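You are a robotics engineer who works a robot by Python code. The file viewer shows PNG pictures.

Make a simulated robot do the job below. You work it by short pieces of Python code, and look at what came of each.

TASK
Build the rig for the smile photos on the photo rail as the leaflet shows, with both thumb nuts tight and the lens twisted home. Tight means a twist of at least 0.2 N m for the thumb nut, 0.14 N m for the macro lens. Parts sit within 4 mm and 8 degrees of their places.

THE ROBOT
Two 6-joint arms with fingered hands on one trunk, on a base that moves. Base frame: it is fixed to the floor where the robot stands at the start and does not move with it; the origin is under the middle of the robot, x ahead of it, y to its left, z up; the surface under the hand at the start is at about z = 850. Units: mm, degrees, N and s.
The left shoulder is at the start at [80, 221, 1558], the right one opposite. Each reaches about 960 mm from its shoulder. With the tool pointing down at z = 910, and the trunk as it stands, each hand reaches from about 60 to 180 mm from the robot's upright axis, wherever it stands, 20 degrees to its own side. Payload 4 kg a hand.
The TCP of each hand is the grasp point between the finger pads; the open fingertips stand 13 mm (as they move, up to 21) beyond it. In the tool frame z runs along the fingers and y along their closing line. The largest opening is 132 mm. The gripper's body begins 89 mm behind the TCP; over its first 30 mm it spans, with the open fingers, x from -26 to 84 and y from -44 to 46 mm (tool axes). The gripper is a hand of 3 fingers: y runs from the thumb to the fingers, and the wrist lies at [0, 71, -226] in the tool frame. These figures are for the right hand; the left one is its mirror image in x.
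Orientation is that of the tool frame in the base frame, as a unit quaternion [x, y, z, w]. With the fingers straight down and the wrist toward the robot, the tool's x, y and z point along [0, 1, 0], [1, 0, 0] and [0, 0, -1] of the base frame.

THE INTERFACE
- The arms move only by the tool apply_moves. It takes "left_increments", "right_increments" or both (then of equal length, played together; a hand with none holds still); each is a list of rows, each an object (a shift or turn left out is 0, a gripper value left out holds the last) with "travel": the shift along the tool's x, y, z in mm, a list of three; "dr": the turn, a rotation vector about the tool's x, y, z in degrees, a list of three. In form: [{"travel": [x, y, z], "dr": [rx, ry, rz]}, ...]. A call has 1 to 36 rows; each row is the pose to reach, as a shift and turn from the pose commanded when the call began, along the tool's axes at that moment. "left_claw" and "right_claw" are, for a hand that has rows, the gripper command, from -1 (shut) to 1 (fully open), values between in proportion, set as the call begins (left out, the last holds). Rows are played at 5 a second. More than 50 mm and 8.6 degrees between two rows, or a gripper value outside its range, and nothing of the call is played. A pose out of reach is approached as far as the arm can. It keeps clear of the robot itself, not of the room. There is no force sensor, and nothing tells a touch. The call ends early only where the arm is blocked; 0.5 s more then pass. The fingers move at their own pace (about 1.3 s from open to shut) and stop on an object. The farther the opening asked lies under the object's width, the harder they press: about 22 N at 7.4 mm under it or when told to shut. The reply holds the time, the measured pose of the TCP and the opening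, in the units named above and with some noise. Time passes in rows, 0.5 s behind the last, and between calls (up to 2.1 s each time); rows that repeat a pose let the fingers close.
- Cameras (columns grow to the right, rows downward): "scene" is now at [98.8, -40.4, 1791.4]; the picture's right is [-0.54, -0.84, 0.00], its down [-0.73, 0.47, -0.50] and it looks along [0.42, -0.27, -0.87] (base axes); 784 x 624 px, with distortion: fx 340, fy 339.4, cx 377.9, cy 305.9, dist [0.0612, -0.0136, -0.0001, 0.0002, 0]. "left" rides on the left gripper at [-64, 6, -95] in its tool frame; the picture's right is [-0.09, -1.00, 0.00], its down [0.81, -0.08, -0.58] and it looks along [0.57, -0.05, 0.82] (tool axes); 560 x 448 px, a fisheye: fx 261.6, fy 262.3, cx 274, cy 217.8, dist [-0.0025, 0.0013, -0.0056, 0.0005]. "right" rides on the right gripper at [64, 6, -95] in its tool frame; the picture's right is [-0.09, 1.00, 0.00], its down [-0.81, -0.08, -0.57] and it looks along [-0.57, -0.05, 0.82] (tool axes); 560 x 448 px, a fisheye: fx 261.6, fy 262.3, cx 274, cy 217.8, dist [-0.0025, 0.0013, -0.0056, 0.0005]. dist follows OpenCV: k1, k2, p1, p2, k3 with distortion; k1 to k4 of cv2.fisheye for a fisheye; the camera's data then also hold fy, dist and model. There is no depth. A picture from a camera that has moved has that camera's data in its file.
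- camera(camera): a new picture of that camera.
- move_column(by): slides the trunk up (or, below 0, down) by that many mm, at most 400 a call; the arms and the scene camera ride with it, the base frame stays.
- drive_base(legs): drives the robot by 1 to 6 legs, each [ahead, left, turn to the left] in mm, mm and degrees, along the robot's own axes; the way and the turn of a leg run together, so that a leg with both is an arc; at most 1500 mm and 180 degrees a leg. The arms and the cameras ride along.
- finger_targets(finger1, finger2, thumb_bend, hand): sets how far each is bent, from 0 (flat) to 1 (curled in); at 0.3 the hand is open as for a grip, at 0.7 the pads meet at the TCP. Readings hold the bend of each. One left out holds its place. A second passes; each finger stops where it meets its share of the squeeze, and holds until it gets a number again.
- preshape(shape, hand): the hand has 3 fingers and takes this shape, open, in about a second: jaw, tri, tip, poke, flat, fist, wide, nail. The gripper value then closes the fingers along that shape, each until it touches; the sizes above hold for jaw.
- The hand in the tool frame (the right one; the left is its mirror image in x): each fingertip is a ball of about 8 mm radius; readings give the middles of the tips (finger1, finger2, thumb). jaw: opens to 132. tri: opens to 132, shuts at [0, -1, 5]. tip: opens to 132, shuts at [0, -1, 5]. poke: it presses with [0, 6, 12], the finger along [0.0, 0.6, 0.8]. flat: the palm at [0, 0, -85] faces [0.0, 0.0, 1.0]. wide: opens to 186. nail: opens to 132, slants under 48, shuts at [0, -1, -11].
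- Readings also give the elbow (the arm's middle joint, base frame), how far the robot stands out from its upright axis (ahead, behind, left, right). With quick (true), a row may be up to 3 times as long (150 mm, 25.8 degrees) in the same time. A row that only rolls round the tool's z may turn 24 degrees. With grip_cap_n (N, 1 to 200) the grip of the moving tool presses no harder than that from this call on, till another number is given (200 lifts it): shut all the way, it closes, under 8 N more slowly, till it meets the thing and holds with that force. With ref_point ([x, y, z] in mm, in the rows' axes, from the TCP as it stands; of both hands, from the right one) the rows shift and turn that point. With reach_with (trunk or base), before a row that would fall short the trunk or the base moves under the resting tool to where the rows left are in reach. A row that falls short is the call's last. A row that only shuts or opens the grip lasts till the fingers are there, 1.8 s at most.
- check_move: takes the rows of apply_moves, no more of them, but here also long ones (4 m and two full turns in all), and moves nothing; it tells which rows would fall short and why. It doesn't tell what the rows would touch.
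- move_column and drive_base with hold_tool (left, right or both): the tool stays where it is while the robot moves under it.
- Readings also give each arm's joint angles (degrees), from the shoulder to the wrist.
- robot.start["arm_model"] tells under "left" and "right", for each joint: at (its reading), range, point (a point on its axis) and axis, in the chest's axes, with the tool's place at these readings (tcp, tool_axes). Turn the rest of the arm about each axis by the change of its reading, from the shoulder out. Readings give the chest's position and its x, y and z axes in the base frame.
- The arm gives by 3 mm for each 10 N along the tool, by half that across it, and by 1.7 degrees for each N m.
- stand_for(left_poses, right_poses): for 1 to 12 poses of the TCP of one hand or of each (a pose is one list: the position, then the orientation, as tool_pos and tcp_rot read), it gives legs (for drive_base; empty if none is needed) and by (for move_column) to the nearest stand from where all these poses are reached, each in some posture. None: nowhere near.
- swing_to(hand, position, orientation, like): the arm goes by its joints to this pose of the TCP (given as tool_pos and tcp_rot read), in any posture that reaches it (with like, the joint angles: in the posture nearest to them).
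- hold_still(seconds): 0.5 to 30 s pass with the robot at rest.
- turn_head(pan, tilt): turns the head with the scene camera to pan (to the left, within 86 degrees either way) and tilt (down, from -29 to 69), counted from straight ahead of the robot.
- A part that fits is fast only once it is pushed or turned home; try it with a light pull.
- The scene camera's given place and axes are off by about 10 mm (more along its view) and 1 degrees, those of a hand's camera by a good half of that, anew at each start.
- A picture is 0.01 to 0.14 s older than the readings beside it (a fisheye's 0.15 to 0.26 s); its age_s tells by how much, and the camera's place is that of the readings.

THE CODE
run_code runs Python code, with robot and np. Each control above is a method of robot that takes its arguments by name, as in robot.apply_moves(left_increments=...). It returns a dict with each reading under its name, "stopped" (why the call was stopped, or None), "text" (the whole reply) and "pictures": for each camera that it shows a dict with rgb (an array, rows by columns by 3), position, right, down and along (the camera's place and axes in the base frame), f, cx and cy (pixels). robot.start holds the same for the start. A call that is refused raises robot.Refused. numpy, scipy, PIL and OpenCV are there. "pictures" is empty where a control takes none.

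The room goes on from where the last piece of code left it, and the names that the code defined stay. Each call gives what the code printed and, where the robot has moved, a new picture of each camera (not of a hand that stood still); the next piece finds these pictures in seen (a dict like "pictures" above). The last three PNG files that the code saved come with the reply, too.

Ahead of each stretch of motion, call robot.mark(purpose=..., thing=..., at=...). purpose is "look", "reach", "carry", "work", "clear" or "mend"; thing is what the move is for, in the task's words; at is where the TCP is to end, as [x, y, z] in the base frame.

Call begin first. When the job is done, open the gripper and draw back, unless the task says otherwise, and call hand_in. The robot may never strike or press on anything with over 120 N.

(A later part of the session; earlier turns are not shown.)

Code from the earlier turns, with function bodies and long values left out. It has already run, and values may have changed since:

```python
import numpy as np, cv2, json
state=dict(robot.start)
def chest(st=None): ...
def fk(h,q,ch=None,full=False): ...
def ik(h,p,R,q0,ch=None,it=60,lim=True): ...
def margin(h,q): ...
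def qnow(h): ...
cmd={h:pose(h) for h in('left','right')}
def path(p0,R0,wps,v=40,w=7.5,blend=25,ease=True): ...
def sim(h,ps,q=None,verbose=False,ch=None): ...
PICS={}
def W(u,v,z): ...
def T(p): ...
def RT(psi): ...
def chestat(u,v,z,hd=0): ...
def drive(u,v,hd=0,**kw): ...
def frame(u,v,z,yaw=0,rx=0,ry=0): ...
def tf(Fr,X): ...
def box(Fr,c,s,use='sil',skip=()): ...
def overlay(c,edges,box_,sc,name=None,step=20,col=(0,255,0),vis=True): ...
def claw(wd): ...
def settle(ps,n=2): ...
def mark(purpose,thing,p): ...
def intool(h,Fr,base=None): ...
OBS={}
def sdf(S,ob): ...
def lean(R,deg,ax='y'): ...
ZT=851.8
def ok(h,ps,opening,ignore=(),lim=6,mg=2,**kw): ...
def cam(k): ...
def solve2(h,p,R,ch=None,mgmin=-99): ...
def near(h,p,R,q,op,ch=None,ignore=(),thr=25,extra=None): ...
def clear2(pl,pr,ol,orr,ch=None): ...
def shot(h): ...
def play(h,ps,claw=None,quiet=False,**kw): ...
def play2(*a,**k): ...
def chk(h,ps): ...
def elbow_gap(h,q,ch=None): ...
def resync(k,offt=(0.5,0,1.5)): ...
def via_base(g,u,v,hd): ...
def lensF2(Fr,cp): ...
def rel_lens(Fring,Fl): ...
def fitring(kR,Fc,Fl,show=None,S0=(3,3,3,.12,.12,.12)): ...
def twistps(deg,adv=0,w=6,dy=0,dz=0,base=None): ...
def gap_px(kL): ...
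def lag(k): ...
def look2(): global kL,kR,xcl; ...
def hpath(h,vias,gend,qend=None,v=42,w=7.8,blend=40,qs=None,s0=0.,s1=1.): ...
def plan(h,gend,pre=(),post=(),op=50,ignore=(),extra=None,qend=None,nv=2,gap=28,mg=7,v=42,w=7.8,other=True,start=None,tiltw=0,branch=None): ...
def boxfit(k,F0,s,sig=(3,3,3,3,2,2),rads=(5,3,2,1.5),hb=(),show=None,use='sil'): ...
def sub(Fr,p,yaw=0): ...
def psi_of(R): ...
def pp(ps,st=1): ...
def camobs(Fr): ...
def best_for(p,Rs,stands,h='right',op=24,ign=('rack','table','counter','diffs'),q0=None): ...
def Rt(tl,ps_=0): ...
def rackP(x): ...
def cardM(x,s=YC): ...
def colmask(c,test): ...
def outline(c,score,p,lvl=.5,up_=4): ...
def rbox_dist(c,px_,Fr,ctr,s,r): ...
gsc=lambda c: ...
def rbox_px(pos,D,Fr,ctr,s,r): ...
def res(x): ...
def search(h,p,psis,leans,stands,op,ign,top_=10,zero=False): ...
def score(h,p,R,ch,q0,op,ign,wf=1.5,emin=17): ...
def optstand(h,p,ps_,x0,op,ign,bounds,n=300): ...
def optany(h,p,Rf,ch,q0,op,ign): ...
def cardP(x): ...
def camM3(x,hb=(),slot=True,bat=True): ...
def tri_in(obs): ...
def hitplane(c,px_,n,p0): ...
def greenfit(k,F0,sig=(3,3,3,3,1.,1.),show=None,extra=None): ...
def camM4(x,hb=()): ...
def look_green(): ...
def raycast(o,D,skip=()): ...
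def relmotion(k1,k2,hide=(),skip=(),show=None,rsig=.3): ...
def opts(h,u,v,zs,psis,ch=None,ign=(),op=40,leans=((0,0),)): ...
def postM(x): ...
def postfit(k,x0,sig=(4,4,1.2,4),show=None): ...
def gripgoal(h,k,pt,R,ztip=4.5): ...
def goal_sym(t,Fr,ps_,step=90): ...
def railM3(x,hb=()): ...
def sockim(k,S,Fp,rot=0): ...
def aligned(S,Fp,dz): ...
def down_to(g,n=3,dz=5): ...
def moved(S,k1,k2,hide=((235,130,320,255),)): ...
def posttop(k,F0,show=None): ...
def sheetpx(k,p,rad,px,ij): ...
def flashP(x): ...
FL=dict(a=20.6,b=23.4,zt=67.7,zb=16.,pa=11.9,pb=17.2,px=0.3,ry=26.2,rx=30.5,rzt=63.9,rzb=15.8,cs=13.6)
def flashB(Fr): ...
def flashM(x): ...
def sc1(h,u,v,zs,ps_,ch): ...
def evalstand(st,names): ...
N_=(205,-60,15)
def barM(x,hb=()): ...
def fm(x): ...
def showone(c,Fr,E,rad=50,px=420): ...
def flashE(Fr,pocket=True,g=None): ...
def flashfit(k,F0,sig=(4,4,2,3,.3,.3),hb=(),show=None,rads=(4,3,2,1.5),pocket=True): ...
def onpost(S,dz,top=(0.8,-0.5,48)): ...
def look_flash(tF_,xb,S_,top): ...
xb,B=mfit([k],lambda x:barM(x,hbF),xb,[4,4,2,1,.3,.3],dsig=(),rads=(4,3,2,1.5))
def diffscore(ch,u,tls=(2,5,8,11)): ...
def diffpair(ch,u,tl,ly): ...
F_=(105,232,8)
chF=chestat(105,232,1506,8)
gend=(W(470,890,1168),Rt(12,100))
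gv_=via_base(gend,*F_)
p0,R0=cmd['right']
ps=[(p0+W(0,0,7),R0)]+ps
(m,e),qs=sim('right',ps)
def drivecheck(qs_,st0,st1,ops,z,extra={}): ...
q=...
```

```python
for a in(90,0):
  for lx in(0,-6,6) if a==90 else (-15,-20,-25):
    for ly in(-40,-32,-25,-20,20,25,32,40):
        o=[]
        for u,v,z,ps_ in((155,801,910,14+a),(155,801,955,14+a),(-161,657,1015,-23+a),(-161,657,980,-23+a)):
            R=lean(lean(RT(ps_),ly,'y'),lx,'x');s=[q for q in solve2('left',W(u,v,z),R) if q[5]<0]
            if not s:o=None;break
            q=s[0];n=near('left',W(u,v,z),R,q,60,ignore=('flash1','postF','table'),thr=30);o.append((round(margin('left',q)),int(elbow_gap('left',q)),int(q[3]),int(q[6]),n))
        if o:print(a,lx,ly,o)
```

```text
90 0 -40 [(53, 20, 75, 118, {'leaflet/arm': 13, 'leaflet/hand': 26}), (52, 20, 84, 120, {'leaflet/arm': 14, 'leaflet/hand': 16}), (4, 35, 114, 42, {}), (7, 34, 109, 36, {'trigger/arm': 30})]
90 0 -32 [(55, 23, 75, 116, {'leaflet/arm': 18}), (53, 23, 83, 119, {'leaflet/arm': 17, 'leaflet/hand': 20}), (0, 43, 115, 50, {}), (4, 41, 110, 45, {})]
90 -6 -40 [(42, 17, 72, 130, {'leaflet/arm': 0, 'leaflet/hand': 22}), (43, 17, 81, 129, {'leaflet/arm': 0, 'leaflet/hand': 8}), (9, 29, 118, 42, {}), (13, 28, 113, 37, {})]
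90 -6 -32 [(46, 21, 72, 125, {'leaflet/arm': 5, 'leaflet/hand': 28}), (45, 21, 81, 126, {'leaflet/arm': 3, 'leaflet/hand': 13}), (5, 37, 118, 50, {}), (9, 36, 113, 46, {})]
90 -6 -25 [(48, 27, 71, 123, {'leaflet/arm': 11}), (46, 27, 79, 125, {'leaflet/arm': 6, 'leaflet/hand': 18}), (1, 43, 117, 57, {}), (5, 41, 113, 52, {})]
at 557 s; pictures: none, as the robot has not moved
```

```python
RLf=lean(RT(194),11,'y');gL=(W(152,800,962),RLf);p0,R0=cmd['left']
PL=hpath('left',[p0+W(10,-5,110),W(-110,400,1075),W(60,690,1040),gL[0]+W(-14,-14,26)],gL,blend=50,s0=0.0,s1=.97)
print(ok('left',PL,(36,62),thr=40,other=False));(m,e),qs=sim('left',PL);print(min(elbow_gap('left',q) for q in qs),[round(margin('left',q)) for q in qs]);pp(PL,3)
for z in(1120,1080,1040,1000,975,955,935,919):
    best=[]
    for ps_ in(0,15,30,45,60,75,90):
        b=max((round(min(score('right',W(488.5,893.3,z),Rt(tl,ps_),chest(),np.array([15,35,0,50,-25,-105,-20.-ps_]),28,('table','rack','diff1','diff2'),wf=1)[0],99)),tl) for tl in(0,4,8,12,16));best.append((ps_,)+b)
    print(z,best)
```

```text
left rows 19 margin 0.0 err 61.8 near {('flash1', 'fin'): (29, 18)} qend [ -38.   21.    0.   78.  -22.  -63. -129.]
False
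26.37875022966952 [12, 5, 0, 0, 0, 0, 0, 0, 5, 8, 11, 15, 19, 23, 29, 36, 42, 42, 43]
0 [-179.  302.  934.] [ 0.1  -0.13 -0.99] -96.2
3 [-153.  327. 1042.] [ 0.11 -0.1  -0.99] -108.5
6 [ -92.  431. 1071.] [ 0.12 -0.07 -0.99] -121.3
9 [ -29.  538. 1058.] [ 0.13 -0.04 -0.99] -134.1
12 [  33.  645. 1045.] [ 0.15 -0.01 -0.99] -146.7
15 [ 102.  742. 1012.] [ 0.17  0.03 -0.99] -159.1
18 [152. 800. 962.] [ 0.19  0.05 -0.98] -166.0
1120 [(0, -755, 16), (15, -587, 16), (30, -387, 16), (45, -176, 16), (60, 7, 16), (75, 50, 16), (90, 71, 12)]
1080 [(0, -563, 16), (15, -425, 16), (30, -249, 16), (45, -55, 16), (60, 30, 16), (75, 46, 8), (90, 59, 0)]
1040 [(0, -375, 16), (15, -260, 16), (30, -107, 16), (45, 14, 16), (60, 30, 8), (75, 37, 0), (90, 33, 0)]
1000 [(0, -189, 16), (15, -94, 16), (30, 7, 16), (45, 35, 16), (60, 38, 4), (75, 35, 0), (90, 31, 0)]
975 [(0, -3, 0), (15, 2, 16), (30, 26, 16), (45, 34, 4), (60, 34, 0), (75, 28, 0), (90, 26, 0)]
955 [(0, 9, 4), (15, 19, 16), (30, 28, 8), (45, 28, 4), (60, 26, 0), (75, 17, 0), (90, 16, 0)]
935 [(0, 23, 8), (15, 27, 8), (30, 25, 4), (45, 21, 0), (60, 17, 0), (75, 7, 0), (90, 4, 0)]
919 [(0, 29, 8), (15, 23, 8), (30, 25, 4), (45, 22, 0), (60, 12, 0), (75, 0, 0), (90, -5, 0)]
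at 557 s; pictures: none, as the robot has not moved
```

```python
qe=[q for q in solve2('left',*gL) if q[5]<0][0]
PL=plan('left',gL,post=[(gL[0]+W(-14,-14,26),RLf,25)],op=62,qend=qe,other=False,hint=[W(-70,330,990),W(-10,500,1020)],gap=30)
print(ok('left',PL,(36,62),thr=40,other=False));(m,e),qs=sim('left',PL);print(min(elbow_gap('left',q) for q in qs),[round(margin('left',q)) for q in qs]);pp(PL,2)
PR=path(*cmd['right'],[(W(482,893,1080),Rt(6,80)),(W(487,893,1005),Rt(6,56)),(W(488,893,952),Rt(9,24))],v=30,w=7.8,blend=20)
print(ok('right',PR,(60,28),thr=40,other=False));(m,e),qs=sim('right',PR);print([round(margin('right',q)) for q in qs]);clear2(PL,PR,62,40)
```

```text
plan 9s 21 [(-170, 303, 923), (-86, 299, 958), (-25, 331, 996), (23, 444, 1003), (61, 560, 1006), (94, 677, 994), (139, 786, 985)]
left rows 21 margin 6.8 err 0.0 near {('flashN', 'hand'): (29, 2), ('flashN', 'arm'): (39, 1), ('flashN', 'fin'): (27, 6), ('flash1', 'fin'): (29, 20)} qend [ -38.   21.    0.   78.  -22.  -63. -129.]
True
22.622198217855328 [13, 12, 11, 9, 8, 7, 7, 7, 7, 8, 10, 13, 17, 21, 26, 31, 36, 42, 41, 43, 43]
0 [-170.  303.  923.] [ 0.13 -0.15 -0.98] -95.5
2 [-112.  302.  943.] [ 0.33 -0.24 -0.91] -100.1
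4 [-62. 298. 973.] [ 0.44 -0.37 -0.82] -108.6
6 [-25. 331. 996.] [ 0.39 -0.45 -0.8 ] -124.0
8 [   7.  406. 1001.] [ 0.3  -0.34 -0.89] -134.6
10 [  38.  482. 1006.] [ 0.24 -0.2  -0.95] -140.8
12 [  61.  560. 1006.] [ 0.18 -0.1  -0.98] -146.7
14 [ 81. 638. 998.] [ 0.15 -0.04 -0.99] -153.1
16 [109. 715. 990.] [ 0.15  0.01 -0.99] -159.9
18 [139. 786. 985.] [ 0.19  0.05 -0.98] -166.0
20 [152. 800. 962.] [ 0.19  0.05 -0.98] -166.0
right rows 12 margin 4.5 err 0.0 near {('leaflet', 'hand'): (29, 5), ('leaflet', 'arm'): (27, 11), ('diff1', 'fin'): (21, 11), ('wallB', 'arm'): (40, 11), ('diff2', 'fin'): (39, 11)} qend [  22.   38.    0.   49.  -23. -110.  -41.]
True
[15, 14, 13, 11, 10, 9, 8, 6, 5, 5, 4, 5]
arm gap 126 at 17
at 557 s; pictures: none, as the robot has not moved
```

```python
n=len(PL)+2;PLp=settle(PL,2);PRp=PR+[PR[-1]]*(n-len(PR))
t=play2(PLp,PRp,check=True,pad=True)
if t.startswith('every row'):
    play2(PLp,PRp,cl=claw(62),cr=claw(28),pad=True)
    kr=shot('right');kl=shot('left')
    Ff1,_=flashfit(kl,frame(154.8,799.8,ZT,14.0),rads=(7,5,3,2,1.5),show='a.png')
    DF=[46.7,3.4,65.5];c=cam(kr);overlay(c,box(frame(488.5,893.2,921.2-65.5,0),[0,0,32.75],DF,'all'),(200,100,360,280),5,'b.png',step=10,vis=False)
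```

```text
L [6.8 0. ] R [4.5 0. ] 23
every row is in reach
left fingertips at the last pose, as now bent (base frame): [[682.0, -386.0, 954.0], [680.0, -410.0, 959.0], [734.0, -402.0, 958.0]]
right fingertips at the last pose, as now bent (base frame): [[725.0, -732.0, 951.0], [727.0, -756.0, 953.0], [650.0, -751.0, 942.0]]
left t 562.8 pos [ 706.8 -401.8  961.8] d_cmd [-2.24 -1.33 -0.2 ] rot_err [-0.05  0.07  0.3 ] w 61.5 stopped None q [ -38.2   20.     0.    79.2  -22.4  -64.1 -128.4]
right t 562.8 pos [ 688.1 -746.9  950.8] d_cmd [-1.3   1.65 -1.2 ] rot_err [ 0.03  0.27 -0.18] w 27.9 stopped None q [  22.4   37.     0.    52.   -23.2 -111.6  -41.1]
R216
L217
n,med px [(171, 0.41)]
x [ 0.36  1.41 -0.95  0.12  0.22 -1.  ]
sd [0.2  0.24 0.17 0.14 0.21 0.19]
pose [154.81 801.25 850.85  14.12   0.22  -1.  ] in hand [-19.92  -3.23 109.45]
at 563 s; pictures: scene, right, left, a.png, b.png
```

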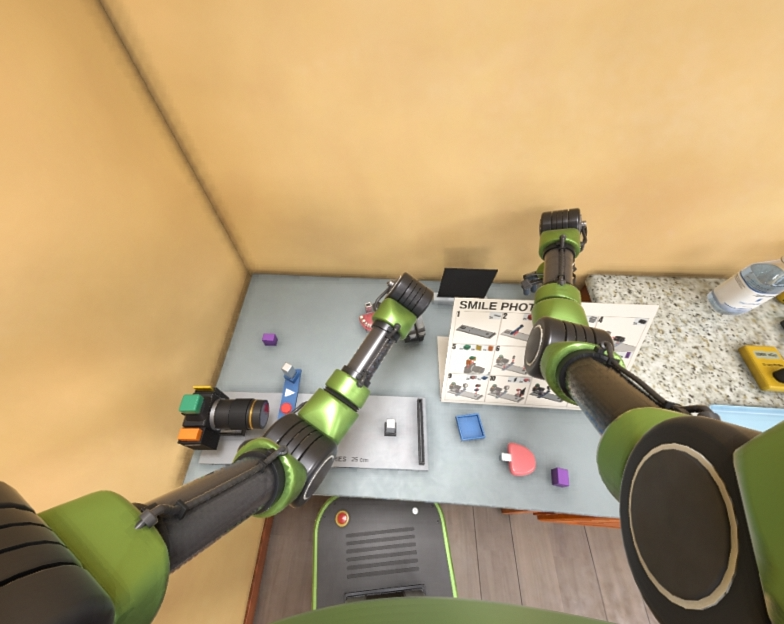

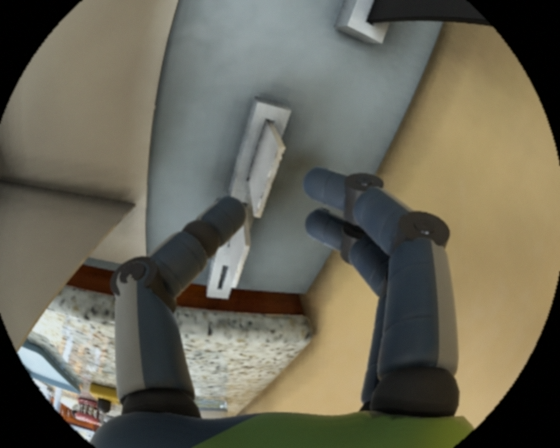

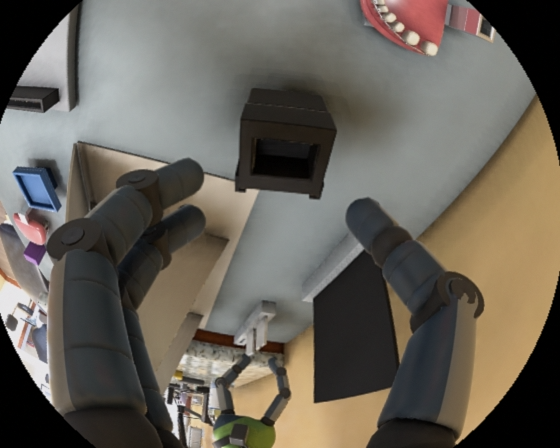

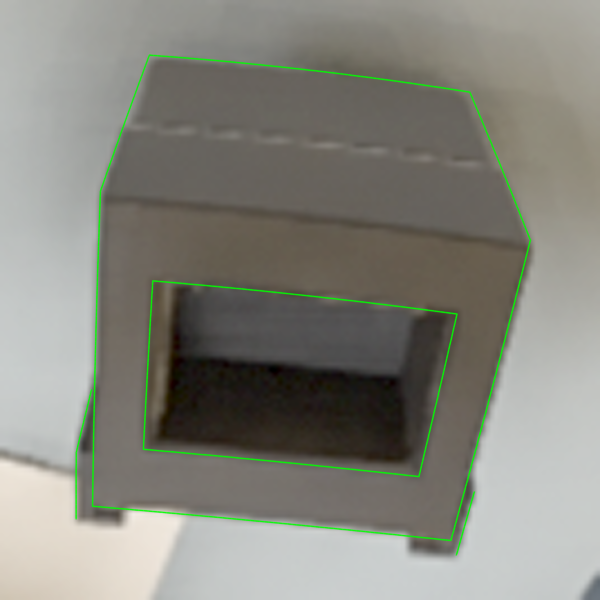

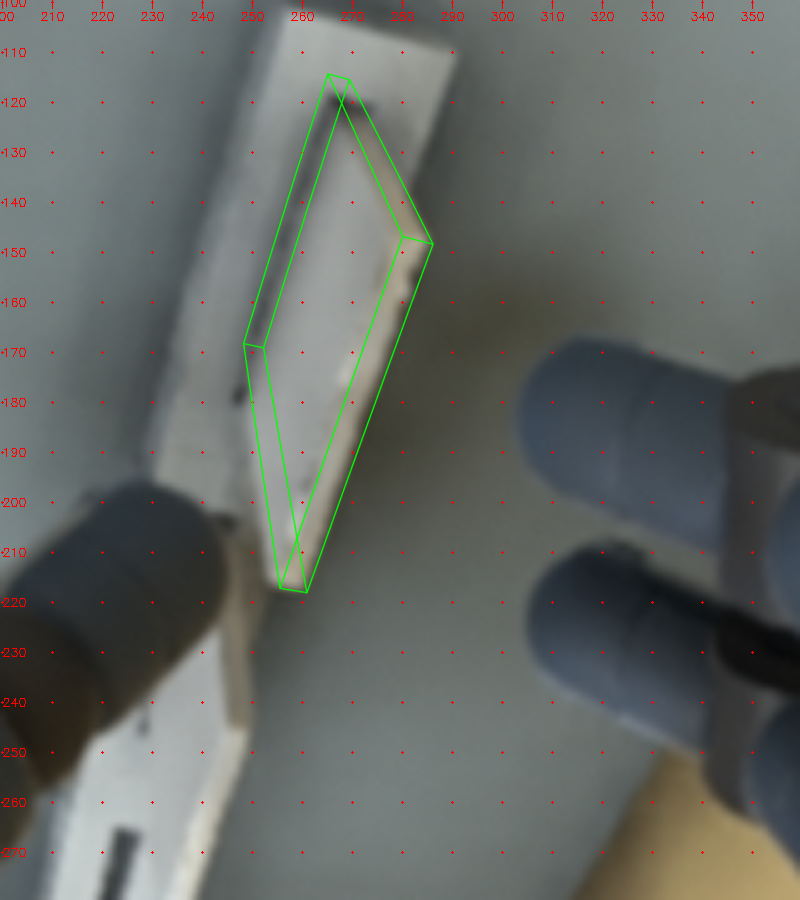

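```python
gL=gripgoal('left',kl,tf(Ff1,np.array([-2,0,54.5])),lean(RT(194.1),11,'y'));gR=gripgoal('right',kr,W(488.2,892.7,914),Rt(9,0));print(T(gR[0]),T(gL[0]))
PR=path(*cmd['right'],[(gR[0]+W(0,0,19),Rt(9,4)),gR],v=10,w=7.5,blend=4);PL=path(*cmd['left'],[(gL[0]+W(0,0,22),gL[1]),gL],v=11,blend=4)
print(ok('right',PR,(28,22),thr=30,other=False),ok('left',PL,60,thr=30,ignore=('flash1',),other=False))
t=play2(PL,PR,check=True,pad=True)
if t.startswith('every row'):
    play2(settle(PL,2),settle(PR,2),cl=claw(60),cr=claw(22),pad=True)
    kr=shot('right');kl=shot('left')
    Ff1,_=flashfit(kl,Ff1,rads=(4,3,2,1.5));print(intool('left',sub(Ff1,[-2,0,54]),PICS[kl]['base'])[0])
    Fd=frame(488.3,892.9,921.2-65.5,0);c=cam(kr);overlay(c,box(Fd,[0,0,32.75],DF,'all'),(220,110,340,280),6,'b.png',step=10,vis=False);print(intool('right',sub(Fd,[0,0,65.5]),PICS[kr]['base'])[0])
```

```text
[488.62 894.12 919.84] [149.   802.19 909.63]
right rows 7 margin 3.2 err 0.0 near {('leaflet', 'arm'): (25, 5), ('diff1', 'fin'): (7, 4)} qend [  25.   45.    0.   33.   -9. -107.  -17.]
left rows 7 margin 43.2 err 0.0 near {} qend [ -37.   21.    0.   69.  -24.  -55. -125.]
True True
L [43.2  0. ] R [3.2 0. ] 7
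every row is in reach
left fingertips at the last pose, as now bent (base frame): [[672.0, -383.0, 902.0], [670.0, -406.0, 906.0], [750.0, -401.0, 905.0]]
right fingertips at the last pose, as now bent (base frame): [[714.0, -744.0, 918.0], [706.0, -767.0, 918.0], [668.0, -741.0, 912.0]]
left t 565.5 pos [ 710.2 -397.5  909.7] d_cmd [-1.88  0.83  0.07] rot_err [-0.05  0.07  0.2 ] w 60.0 stopped None q [ -37.6   20.3    0.    70.   -24.   -55.7 -125. ]
right t 565.5 pos [ 688.4 -748.   919. ] d_cmd [-1.87  1.49 -0.84] rot_err [-0.01 -0.03  0.1 ] w 22.2 stopped None q [  25.    42.7    0.    36.4   -9.  -108.6  -17.5]
R218
L219
n,med px [(201, 0.19)]
x [ 0.77 -0.46 -1.32  0.05  0.49  0.13]
sd [0.1  0.13 0.08 0.12 0.12 0.08]
pose [155.68 801.01 849.54  14.18   0.7   -0.87] in hand [-4.37  0.25 60.19]
[3.17 0.98 6.69]
[-0.16  1.27 -2.22]
at 565 s; pictures: scene, right, left, b.png
```

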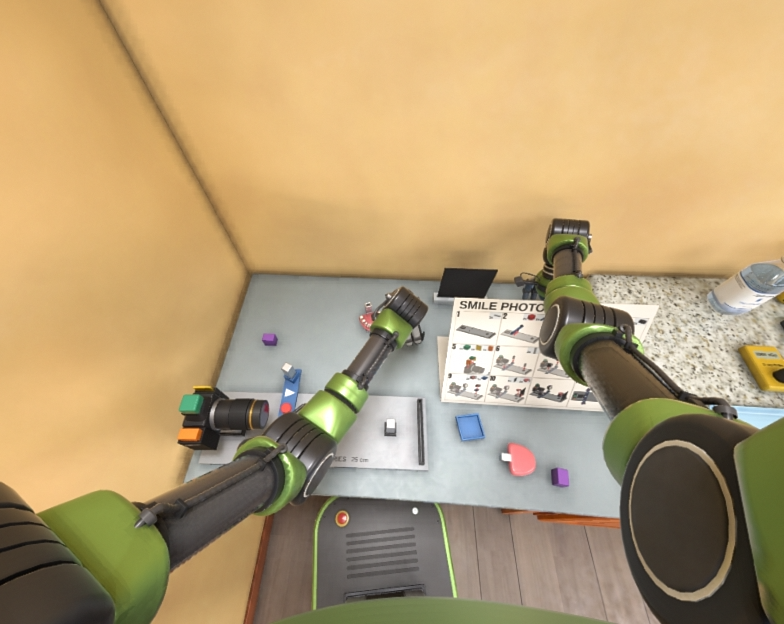

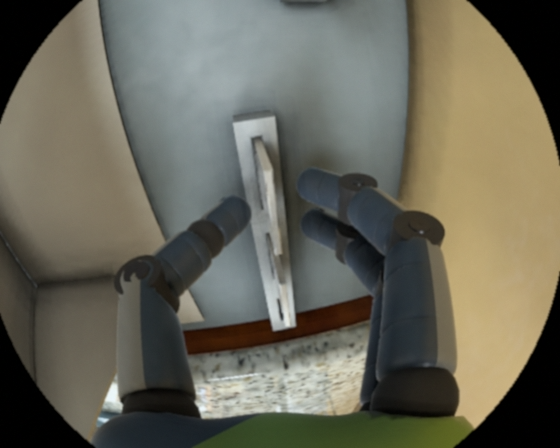

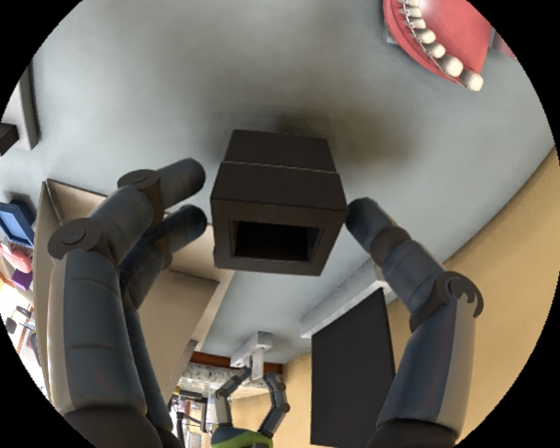

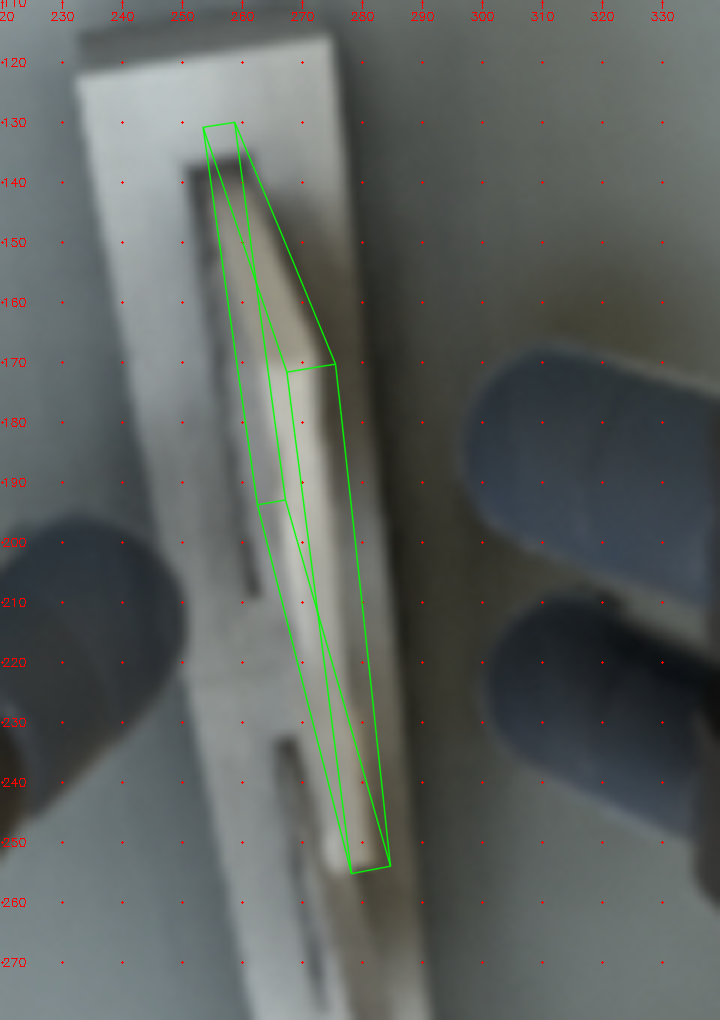

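```python
p,R=cmd['left'];gl=(p+R@np.array([2.2,0.6,0.5]),R)
play2([gl]*4,[cmd['right']]*4,cl=-1,cr=-1,pad=True,grip_cap_n=13);print(state['left_fingertips'],state['right_fingertips'])
kr=shot('right');kl=shot('left')
Ff1,tF=flashfit(kl,Ff1,sig=(3,3,2,2,1,1),show='a.png')
c=cam(kr);Fd=frame(488.0,891.8,921.2-65.5,0);overlay(c,box(Fd,[0,0,32.75],DF,'all'),(220,110,340,280),6,'b.png',step=10,vis=False);tD=intool('right',Fd,PICS[kr]['base']);print(tD[0])
```

```text
left t 566.8 pos [ 709.5 -397.6  908.7] d_cmd [-1.8   2.93 -0.86] rot_err [-0.05  0.07  0.2 ] w 44.2 stopped None q [ -37.7   20.5    0.    69.5  -24.2  -55.5 -124.7]
right t 566.8 pos [ 688.6 -748.1  918.9] d_cmd [-1.67  1.39 -0.94] rot_err [-0.01 -0.03  0.1 ] w 1.4 stopped None q [  25.    42.7    0.    36.4   -9.  -108.6  -17.5]
[[-11.6, 30.5, 4.9], [11.7, 30.4, 4.3], [0.2, -30.1, 2.7]] [[11.2, 7.5, 4.8], [-10.9, 7.1, 5.1], [0.4, -9.0, 2.7]]
R220
L221
n,med px [(158, 0.22)]
x [-0.41 -0.    0.29 -0.03  0.28 -0.01]
sd [0.11 0.16 0.09 0.21 0.17 0.09]
pose [155.29 800.9  849.83  14.16   0.99  -0.88] in hand [-6.1  -0.13 58.78]
[  0.22 -10.28  62.17]
at 567 s; pictures: scene, right, left, a.png, b.png
```

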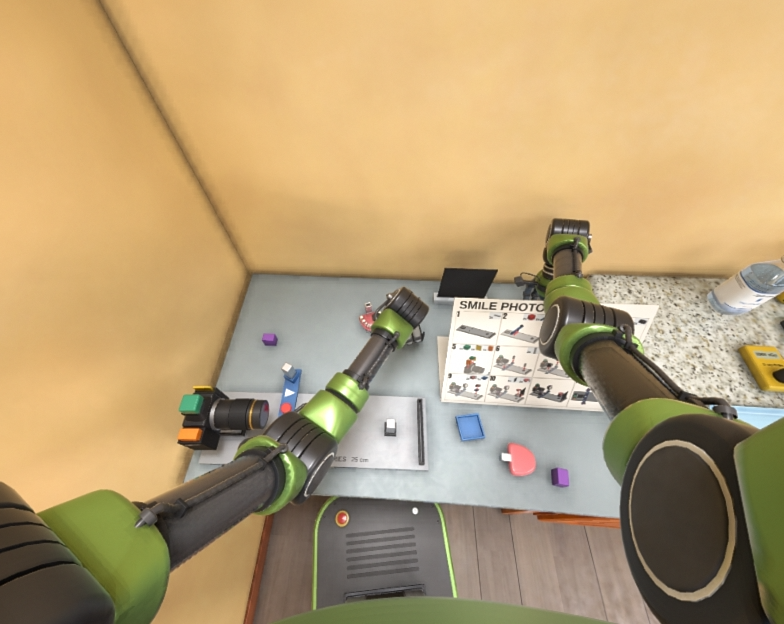

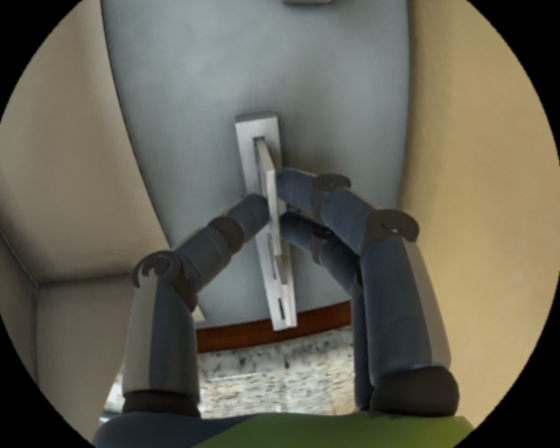

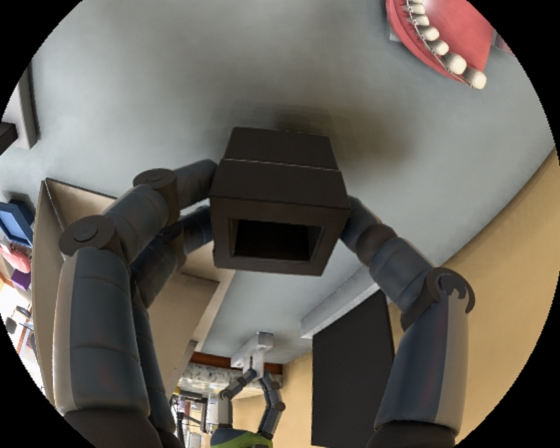

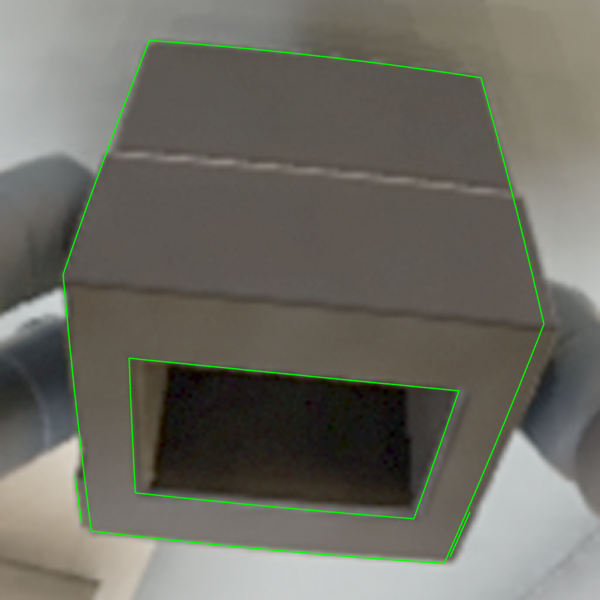

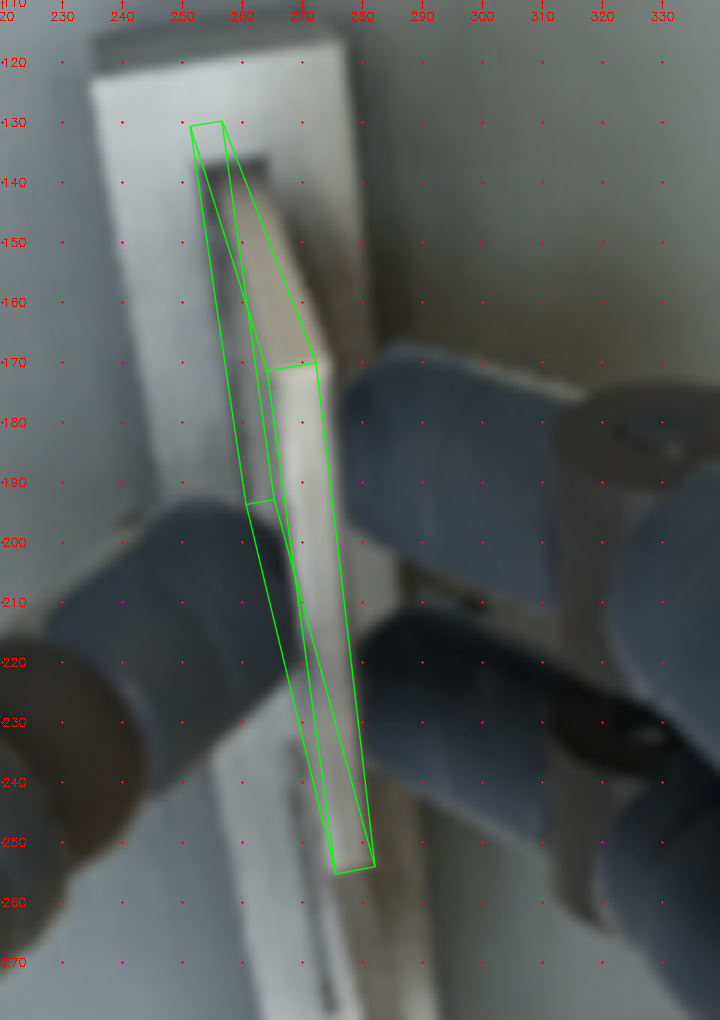

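```python
import inspect
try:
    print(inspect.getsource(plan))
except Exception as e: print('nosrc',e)
np.set_printoptions(precision=1,suppress=True,linewidth=170)
for h in ['left','right']:
    p,R=cmd[h]
    print(h,'cmd',T(p),psi_of(R),'q',np.array(qnow(h)))
for k,v in OBS.items():
    try:
        print(k,[np.round(x,1) if not isinstance(x,tuple) else '' for x in v] if isinstance(v,(tuple,list)) else v)
    except Exception as e: print(k,type(v))
print(tF, tD, xb)
print([k for k in state.keys()])
```

```text
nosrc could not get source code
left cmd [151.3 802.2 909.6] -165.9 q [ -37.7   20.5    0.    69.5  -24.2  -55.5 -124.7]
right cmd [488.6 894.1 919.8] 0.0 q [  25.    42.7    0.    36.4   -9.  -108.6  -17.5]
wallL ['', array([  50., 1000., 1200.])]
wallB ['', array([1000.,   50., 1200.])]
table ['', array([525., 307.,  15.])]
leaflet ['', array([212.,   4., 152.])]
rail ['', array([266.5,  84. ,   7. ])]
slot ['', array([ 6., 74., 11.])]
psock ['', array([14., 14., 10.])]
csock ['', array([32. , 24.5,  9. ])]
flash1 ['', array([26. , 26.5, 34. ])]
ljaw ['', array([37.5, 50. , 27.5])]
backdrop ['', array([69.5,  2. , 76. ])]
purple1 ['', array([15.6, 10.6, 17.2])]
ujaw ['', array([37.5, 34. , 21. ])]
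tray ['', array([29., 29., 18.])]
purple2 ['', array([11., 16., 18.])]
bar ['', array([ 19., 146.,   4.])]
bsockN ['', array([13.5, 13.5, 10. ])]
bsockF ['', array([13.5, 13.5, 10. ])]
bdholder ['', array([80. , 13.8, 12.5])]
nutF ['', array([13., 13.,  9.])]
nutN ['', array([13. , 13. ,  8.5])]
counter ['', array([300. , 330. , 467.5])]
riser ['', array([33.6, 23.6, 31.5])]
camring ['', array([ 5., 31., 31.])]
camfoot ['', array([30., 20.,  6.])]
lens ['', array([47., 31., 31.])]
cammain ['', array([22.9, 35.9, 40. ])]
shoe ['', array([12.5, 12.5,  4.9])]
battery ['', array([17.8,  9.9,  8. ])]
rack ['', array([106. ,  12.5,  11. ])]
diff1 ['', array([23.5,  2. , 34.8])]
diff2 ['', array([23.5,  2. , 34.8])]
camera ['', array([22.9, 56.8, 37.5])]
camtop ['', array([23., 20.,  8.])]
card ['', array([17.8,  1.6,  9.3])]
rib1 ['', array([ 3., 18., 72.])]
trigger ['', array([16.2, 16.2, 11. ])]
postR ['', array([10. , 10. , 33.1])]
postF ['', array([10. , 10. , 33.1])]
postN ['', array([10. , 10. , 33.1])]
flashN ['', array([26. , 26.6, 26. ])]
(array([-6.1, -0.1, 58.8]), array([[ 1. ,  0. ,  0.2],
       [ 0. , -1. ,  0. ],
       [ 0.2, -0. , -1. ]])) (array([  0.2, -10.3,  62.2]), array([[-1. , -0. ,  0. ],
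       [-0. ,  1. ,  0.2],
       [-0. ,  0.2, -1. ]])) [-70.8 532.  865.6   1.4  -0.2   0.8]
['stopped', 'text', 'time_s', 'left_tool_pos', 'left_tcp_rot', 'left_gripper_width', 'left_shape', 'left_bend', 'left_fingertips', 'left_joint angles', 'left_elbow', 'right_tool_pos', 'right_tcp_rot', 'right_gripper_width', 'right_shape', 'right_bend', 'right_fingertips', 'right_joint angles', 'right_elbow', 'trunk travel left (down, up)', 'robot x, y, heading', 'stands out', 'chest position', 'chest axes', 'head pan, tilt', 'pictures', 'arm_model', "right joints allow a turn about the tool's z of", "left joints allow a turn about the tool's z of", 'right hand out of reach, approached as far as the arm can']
at 567 s; pictures: none, as the robot has not moved
```

```python
import dis,sys
print(sys.version)
def mini(f):
    out=[]
    for i in dis.get_instructions(f):
        if i.opname in ('RESUME','PUSH_NULL','CACHE','PRECALL','COPY_FREE_VARS','MAKE_CELL','EXTENDED_ARG','NOP'): continue
        n=i.opname
        a=i.argrepr
        if n.startswith('LOAD'): 
            if 'code object' in a: a='<fn>'
            out.append(('.' if n in('LOAD_ATTR','LOAD_METHOD') else '')+a.replace('NULL + ','').replace(' + NULL','').replace('NULL|self + ','').replace('|self',''))
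        elif n.startswith('STORE'): out.append('→'+a+';')
        elif n.startswith('CALL'): out.append('(%s)'%i.arg)
        elif n=='BINARY_OP' or n=='COMPARE_OP': out.append(a)
        elif n=='BINARY_SUBSCR': out.append('[]')
        elif n.startswith('RETURN'): out.append('RET '+a+';')
        elif 'JUMP' in n: out.append('J')
        elif n.startswith('BUILD'): out.append(n[6].lower()+str(i.arg))
        elif n=='FOR_ITER': out.append('FOR')
        elif n=='KW_NAMES': out.append('kw'+a)
        elif n=='UNARY_NEGATIVE': out.append('neg')
    return ' '.join(out)
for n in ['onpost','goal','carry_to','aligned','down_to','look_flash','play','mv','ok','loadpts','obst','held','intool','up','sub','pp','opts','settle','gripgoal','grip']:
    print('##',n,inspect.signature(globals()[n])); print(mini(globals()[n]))
```

```text
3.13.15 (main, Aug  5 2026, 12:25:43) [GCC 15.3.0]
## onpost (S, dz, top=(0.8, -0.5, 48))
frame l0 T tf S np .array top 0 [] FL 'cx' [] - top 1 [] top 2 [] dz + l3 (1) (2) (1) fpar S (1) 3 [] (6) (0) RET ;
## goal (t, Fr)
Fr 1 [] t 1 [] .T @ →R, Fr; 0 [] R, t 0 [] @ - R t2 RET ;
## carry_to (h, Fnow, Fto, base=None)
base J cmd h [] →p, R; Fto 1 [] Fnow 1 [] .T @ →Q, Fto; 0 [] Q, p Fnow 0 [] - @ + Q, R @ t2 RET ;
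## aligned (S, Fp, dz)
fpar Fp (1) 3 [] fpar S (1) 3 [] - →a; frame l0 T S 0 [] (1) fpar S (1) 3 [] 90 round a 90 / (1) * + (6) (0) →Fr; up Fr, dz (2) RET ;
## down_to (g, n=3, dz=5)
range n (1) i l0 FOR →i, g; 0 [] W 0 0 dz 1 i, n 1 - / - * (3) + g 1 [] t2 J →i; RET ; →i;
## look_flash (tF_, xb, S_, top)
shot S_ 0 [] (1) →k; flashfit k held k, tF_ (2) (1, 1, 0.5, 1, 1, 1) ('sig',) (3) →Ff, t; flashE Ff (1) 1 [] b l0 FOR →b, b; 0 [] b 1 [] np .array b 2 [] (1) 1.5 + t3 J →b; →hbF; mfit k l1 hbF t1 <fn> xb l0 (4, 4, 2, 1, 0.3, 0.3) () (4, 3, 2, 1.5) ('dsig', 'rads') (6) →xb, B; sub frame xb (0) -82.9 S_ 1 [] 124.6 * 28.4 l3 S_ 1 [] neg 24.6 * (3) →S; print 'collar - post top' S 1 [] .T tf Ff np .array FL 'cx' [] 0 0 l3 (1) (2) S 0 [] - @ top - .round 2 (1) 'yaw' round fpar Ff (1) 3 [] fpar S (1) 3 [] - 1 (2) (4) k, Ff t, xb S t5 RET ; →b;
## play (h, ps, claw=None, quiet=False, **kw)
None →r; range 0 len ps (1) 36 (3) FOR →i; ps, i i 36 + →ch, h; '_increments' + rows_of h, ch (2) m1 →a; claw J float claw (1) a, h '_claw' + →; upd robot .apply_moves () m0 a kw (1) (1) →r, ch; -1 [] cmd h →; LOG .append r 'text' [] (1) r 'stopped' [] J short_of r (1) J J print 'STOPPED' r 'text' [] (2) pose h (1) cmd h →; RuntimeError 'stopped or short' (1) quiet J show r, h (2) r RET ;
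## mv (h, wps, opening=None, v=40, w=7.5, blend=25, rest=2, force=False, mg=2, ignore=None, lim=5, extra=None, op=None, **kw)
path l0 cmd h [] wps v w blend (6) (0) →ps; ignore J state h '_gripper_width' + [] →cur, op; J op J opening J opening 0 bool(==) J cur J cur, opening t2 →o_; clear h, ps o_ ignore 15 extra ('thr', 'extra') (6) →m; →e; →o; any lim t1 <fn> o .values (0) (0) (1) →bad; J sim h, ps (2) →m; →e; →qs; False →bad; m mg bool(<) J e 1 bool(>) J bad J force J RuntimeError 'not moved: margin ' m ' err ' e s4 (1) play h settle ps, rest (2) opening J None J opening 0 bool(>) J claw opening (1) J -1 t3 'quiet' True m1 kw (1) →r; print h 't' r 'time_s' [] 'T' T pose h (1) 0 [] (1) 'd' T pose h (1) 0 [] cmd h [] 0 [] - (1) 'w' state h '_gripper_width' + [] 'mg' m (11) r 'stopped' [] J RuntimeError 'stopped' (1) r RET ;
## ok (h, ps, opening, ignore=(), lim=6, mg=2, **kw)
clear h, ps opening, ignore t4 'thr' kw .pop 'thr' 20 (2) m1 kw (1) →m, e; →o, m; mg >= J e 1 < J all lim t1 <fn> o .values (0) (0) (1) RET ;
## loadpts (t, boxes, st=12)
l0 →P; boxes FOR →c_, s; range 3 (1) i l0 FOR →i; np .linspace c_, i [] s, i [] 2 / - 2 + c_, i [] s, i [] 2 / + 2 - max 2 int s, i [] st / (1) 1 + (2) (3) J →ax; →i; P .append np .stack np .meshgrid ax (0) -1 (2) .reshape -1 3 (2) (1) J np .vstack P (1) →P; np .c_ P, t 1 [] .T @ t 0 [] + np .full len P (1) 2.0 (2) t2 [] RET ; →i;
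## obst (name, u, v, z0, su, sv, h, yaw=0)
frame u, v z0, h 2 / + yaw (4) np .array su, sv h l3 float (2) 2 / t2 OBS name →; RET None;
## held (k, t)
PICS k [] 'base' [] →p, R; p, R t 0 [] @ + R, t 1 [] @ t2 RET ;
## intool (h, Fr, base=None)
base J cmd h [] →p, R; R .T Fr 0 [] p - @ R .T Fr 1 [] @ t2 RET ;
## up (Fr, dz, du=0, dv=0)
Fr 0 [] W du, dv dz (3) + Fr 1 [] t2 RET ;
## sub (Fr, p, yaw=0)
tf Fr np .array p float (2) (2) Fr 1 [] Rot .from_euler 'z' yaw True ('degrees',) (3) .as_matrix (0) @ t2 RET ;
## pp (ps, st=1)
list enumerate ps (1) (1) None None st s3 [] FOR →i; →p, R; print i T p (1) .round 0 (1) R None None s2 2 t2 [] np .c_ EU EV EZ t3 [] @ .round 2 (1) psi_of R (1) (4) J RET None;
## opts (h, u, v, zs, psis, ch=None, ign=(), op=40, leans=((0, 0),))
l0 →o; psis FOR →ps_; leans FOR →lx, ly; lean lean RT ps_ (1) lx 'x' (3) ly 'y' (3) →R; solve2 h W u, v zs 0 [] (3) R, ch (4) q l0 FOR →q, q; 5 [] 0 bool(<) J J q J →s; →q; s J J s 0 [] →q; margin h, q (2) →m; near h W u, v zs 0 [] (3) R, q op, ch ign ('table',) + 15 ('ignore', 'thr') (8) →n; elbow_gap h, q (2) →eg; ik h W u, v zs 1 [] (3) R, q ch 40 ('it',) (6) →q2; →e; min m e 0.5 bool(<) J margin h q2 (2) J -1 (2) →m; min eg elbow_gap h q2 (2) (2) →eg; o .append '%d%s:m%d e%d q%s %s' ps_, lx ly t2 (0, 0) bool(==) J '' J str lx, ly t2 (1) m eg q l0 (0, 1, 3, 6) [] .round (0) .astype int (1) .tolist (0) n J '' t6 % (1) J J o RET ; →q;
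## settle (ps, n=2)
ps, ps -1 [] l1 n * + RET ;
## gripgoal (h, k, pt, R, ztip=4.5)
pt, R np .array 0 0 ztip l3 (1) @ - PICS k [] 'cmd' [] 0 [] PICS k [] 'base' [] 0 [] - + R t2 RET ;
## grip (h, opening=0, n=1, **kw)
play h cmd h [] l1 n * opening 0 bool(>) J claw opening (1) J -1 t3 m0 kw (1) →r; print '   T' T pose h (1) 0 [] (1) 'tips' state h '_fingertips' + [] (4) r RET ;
at 567 s; pictures: none, as the robot has not moved
```

```python
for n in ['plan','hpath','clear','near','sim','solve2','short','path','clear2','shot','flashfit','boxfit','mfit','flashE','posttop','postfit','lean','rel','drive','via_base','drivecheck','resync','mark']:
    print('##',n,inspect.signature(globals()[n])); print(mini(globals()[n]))
print(play2.__closure__, mini(play2))
print(FL, DF)
```

```text
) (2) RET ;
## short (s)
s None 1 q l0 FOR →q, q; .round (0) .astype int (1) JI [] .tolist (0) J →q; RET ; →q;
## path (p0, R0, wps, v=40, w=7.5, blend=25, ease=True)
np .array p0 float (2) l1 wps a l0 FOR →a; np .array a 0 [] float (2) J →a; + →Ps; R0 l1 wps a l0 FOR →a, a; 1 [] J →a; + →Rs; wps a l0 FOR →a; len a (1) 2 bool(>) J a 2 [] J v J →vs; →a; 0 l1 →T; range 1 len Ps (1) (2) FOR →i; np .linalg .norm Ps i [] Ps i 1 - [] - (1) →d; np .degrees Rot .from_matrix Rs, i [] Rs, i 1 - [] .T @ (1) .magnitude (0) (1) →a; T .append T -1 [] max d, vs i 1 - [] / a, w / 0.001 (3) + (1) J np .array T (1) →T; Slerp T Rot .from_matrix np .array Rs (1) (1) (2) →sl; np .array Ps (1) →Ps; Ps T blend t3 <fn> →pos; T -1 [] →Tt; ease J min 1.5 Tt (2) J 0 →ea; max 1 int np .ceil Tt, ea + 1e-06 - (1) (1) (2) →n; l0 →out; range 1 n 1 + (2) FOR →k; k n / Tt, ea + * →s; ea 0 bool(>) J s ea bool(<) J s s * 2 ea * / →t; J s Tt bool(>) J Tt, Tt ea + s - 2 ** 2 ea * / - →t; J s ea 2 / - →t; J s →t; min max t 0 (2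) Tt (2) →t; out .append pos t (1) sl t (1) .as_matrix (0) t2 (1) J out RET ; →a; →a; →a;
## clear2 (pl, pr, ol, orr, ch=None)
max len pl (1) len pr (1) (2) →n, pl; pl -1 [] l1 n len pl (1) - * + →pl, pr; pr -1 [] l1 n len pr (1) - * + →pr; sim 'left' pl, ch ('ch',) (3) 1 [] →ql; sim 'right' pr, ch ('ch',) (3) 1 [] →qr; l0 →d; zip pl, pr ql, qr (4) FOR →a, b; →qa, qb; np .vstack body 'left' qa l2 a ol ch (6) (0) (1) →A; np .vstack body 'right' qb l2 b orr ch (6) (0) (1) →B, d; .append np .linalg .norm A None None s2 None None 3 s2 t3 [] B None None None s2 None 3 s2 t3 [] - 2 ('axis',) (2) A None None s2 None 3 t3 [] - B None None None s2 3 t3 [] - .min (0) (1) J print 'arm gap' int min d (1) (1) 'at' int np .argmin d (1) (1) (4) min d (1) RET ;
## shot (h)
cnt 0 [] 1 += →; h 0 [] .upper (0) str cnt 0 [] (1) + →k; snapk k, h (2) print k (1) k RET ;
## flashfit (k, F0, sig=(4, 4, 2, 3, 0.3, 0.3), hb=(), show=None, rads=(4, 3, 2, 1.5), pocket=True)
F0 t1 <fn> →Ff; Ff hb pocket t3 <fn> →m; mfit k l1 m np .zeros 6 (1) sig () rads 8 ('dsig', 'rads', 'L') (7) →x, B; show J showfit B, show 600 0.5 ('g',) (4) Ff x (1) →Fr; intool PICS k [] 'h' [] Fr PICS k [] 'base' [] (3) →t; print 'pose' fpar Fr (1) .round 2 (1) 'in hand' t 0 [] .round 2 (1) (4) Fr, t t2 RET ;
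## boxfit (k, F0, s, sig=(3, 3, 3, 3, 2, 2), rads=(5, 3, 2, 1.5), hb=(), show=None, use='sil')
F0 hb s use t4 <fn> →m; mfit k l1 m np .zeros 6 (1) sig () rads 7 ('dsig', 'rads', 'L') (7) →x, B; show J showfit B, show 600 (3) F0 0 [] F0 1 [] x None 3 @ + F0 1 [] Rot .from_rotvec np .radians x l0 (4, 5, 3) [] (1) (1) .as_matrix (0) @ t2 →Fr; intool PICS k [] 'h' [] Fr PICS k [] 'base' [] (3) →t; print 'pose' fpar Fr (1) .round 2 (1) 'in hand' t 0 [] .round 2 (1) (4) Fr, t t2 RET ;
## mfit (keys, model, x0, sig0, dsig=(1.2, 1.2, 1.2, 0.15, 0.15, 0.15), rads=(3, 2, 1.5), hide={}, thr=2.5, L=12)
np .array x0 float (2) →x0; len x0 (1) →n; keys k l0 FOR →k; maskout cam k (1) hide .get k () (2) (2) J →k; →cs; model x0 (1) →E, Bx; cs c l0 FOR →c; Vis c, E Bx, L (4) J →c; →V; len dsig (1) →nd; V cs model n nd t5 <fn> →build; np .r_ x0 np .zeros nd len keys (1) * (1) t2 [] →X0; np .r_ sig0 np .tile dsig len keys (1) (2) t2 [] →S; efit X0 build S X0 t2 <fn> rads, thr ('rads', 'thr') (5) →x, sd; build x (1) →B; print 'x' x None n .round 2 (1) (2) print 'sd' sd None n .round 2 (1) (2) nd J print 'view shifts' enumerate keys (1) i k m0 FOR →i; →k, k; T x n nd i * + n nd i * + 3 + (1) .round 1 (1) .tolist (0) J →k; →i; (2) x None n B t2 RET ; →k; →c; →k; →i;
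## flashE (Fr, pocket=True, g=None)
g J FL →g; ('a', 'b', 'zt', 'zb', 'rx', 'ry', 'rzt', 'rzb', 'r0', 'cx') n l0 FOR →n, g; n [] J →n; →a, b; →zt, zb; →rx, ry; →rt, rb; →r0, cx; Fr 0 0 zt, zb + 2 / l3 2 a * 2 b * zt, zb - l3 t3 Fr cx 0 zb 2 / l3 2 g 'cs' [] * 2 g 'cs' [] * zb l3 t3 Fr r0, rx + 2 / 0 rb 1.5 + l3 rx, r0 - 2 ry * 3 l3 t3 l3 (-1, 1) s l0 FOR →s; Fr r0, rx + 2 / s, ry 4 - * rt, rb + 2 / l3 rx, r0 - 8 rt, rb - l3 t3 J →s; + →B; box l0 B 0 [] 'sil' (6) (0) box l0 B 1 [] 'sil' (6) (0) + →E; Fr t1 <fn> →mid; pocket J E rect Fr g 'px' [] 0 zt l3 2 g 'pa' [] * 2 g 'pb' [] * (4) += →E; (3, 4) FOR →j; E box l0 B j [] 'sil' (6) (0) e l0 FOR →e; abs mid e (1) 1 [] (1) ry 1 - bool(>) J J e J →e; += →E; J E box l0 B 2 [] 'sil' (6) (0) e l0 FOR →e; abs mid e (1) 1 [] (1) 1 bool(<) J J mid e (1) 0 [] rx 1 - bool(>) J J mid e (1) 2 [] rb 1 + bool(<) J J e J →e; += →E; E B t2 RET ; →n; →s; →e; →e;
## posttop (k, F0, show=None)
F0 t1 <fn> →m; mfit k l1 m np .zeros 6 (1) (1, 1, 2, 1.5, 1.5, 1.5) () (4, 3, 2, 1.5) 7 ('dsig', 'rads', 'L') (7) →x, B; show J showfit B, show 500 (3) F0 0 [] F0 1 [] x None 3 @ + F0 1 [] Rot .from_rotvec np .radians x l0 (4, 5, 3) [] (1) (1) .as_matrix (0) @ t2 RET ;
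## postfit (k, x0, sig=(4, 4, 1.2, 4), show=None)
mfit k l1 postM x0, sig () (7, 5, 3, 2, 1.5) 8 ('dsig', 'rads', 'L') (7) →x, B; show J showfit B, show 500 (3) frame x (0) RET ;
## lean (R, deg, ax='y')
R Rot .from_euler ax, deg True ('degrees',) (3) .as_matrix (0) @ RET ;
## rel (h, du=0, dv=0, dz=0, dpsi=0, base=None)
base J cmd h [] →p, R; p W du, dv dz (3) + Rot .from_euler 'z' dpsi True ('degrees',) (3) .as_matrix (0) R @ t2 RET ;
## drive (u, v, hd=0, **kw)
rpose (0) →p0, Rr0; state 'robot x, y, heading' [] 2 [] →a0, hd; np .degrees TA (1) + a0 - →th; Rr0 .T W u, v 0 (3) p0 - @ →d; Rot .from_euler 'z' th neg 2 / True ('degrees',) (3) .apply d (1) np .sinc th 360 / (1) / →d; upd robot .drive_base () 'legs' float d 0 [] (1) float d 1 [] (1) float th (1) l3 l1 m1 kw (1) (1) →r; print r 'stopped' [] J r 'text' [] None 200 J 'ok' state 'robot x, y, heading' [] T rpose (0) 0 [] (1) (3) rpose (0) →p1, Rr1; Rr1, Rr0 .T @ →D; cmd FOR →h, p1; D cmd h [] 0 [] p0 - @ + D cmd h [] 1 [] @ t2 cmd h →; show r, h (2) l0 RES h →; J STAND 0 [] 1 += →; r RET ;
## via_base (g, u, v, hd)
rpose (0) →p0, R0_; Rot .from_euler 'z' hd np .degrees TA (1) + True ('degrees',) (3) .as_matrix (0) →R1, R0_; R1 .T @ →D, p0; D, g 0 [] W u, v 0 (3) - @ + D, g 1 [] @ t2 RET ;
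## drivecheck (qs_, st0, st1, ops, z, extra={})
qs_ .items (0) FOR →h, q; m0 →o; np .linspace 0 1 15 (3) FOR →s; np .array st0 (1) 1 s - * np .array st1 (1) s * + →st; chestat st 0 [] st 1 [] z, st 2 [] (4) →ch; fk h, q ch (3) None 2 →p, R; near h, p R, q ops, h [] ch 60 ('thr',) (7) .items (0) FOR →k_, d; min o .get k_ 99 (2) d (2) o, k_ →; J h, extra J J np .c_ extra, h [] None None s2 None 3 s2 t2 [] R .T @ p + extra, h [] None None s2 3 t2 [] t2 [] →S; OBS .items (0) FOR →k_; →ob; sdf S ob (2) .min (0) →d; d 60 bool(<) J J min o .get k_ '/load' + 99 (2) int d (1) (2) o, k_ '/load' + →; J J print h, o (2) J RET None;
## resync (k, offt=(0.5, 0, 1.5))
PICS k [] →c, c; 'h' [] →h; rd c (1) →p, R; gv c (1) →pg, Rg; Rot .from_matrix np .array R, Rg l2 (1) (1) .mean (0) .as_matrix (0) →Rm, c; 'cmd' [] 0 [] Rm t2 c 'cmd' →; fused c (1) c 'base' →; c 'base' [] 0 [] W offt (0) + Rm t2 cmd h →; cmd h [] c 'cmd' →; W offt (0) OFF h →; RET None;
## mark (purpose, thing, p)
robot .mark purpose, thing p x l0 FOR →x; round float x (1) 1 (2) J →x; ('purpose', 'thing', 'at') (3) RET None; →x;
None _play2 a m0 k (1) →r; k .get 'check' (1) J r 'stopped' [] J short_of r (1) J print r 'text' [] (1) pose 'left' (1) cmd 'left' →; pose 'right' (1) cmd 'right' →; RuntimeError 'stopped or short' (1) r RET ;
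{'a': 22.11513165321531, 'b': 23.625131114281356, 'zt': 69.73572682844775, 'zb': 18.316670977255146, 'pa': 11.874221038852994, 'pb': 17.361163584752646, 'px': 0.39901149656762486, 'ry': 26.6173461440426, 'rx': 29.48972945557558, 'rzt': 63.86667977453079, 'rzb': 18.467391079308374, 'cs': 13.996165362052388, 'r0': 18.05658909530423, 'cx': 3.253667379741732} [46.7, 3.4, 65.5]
at 567 s; pictures: none, as the robot has not moved
```

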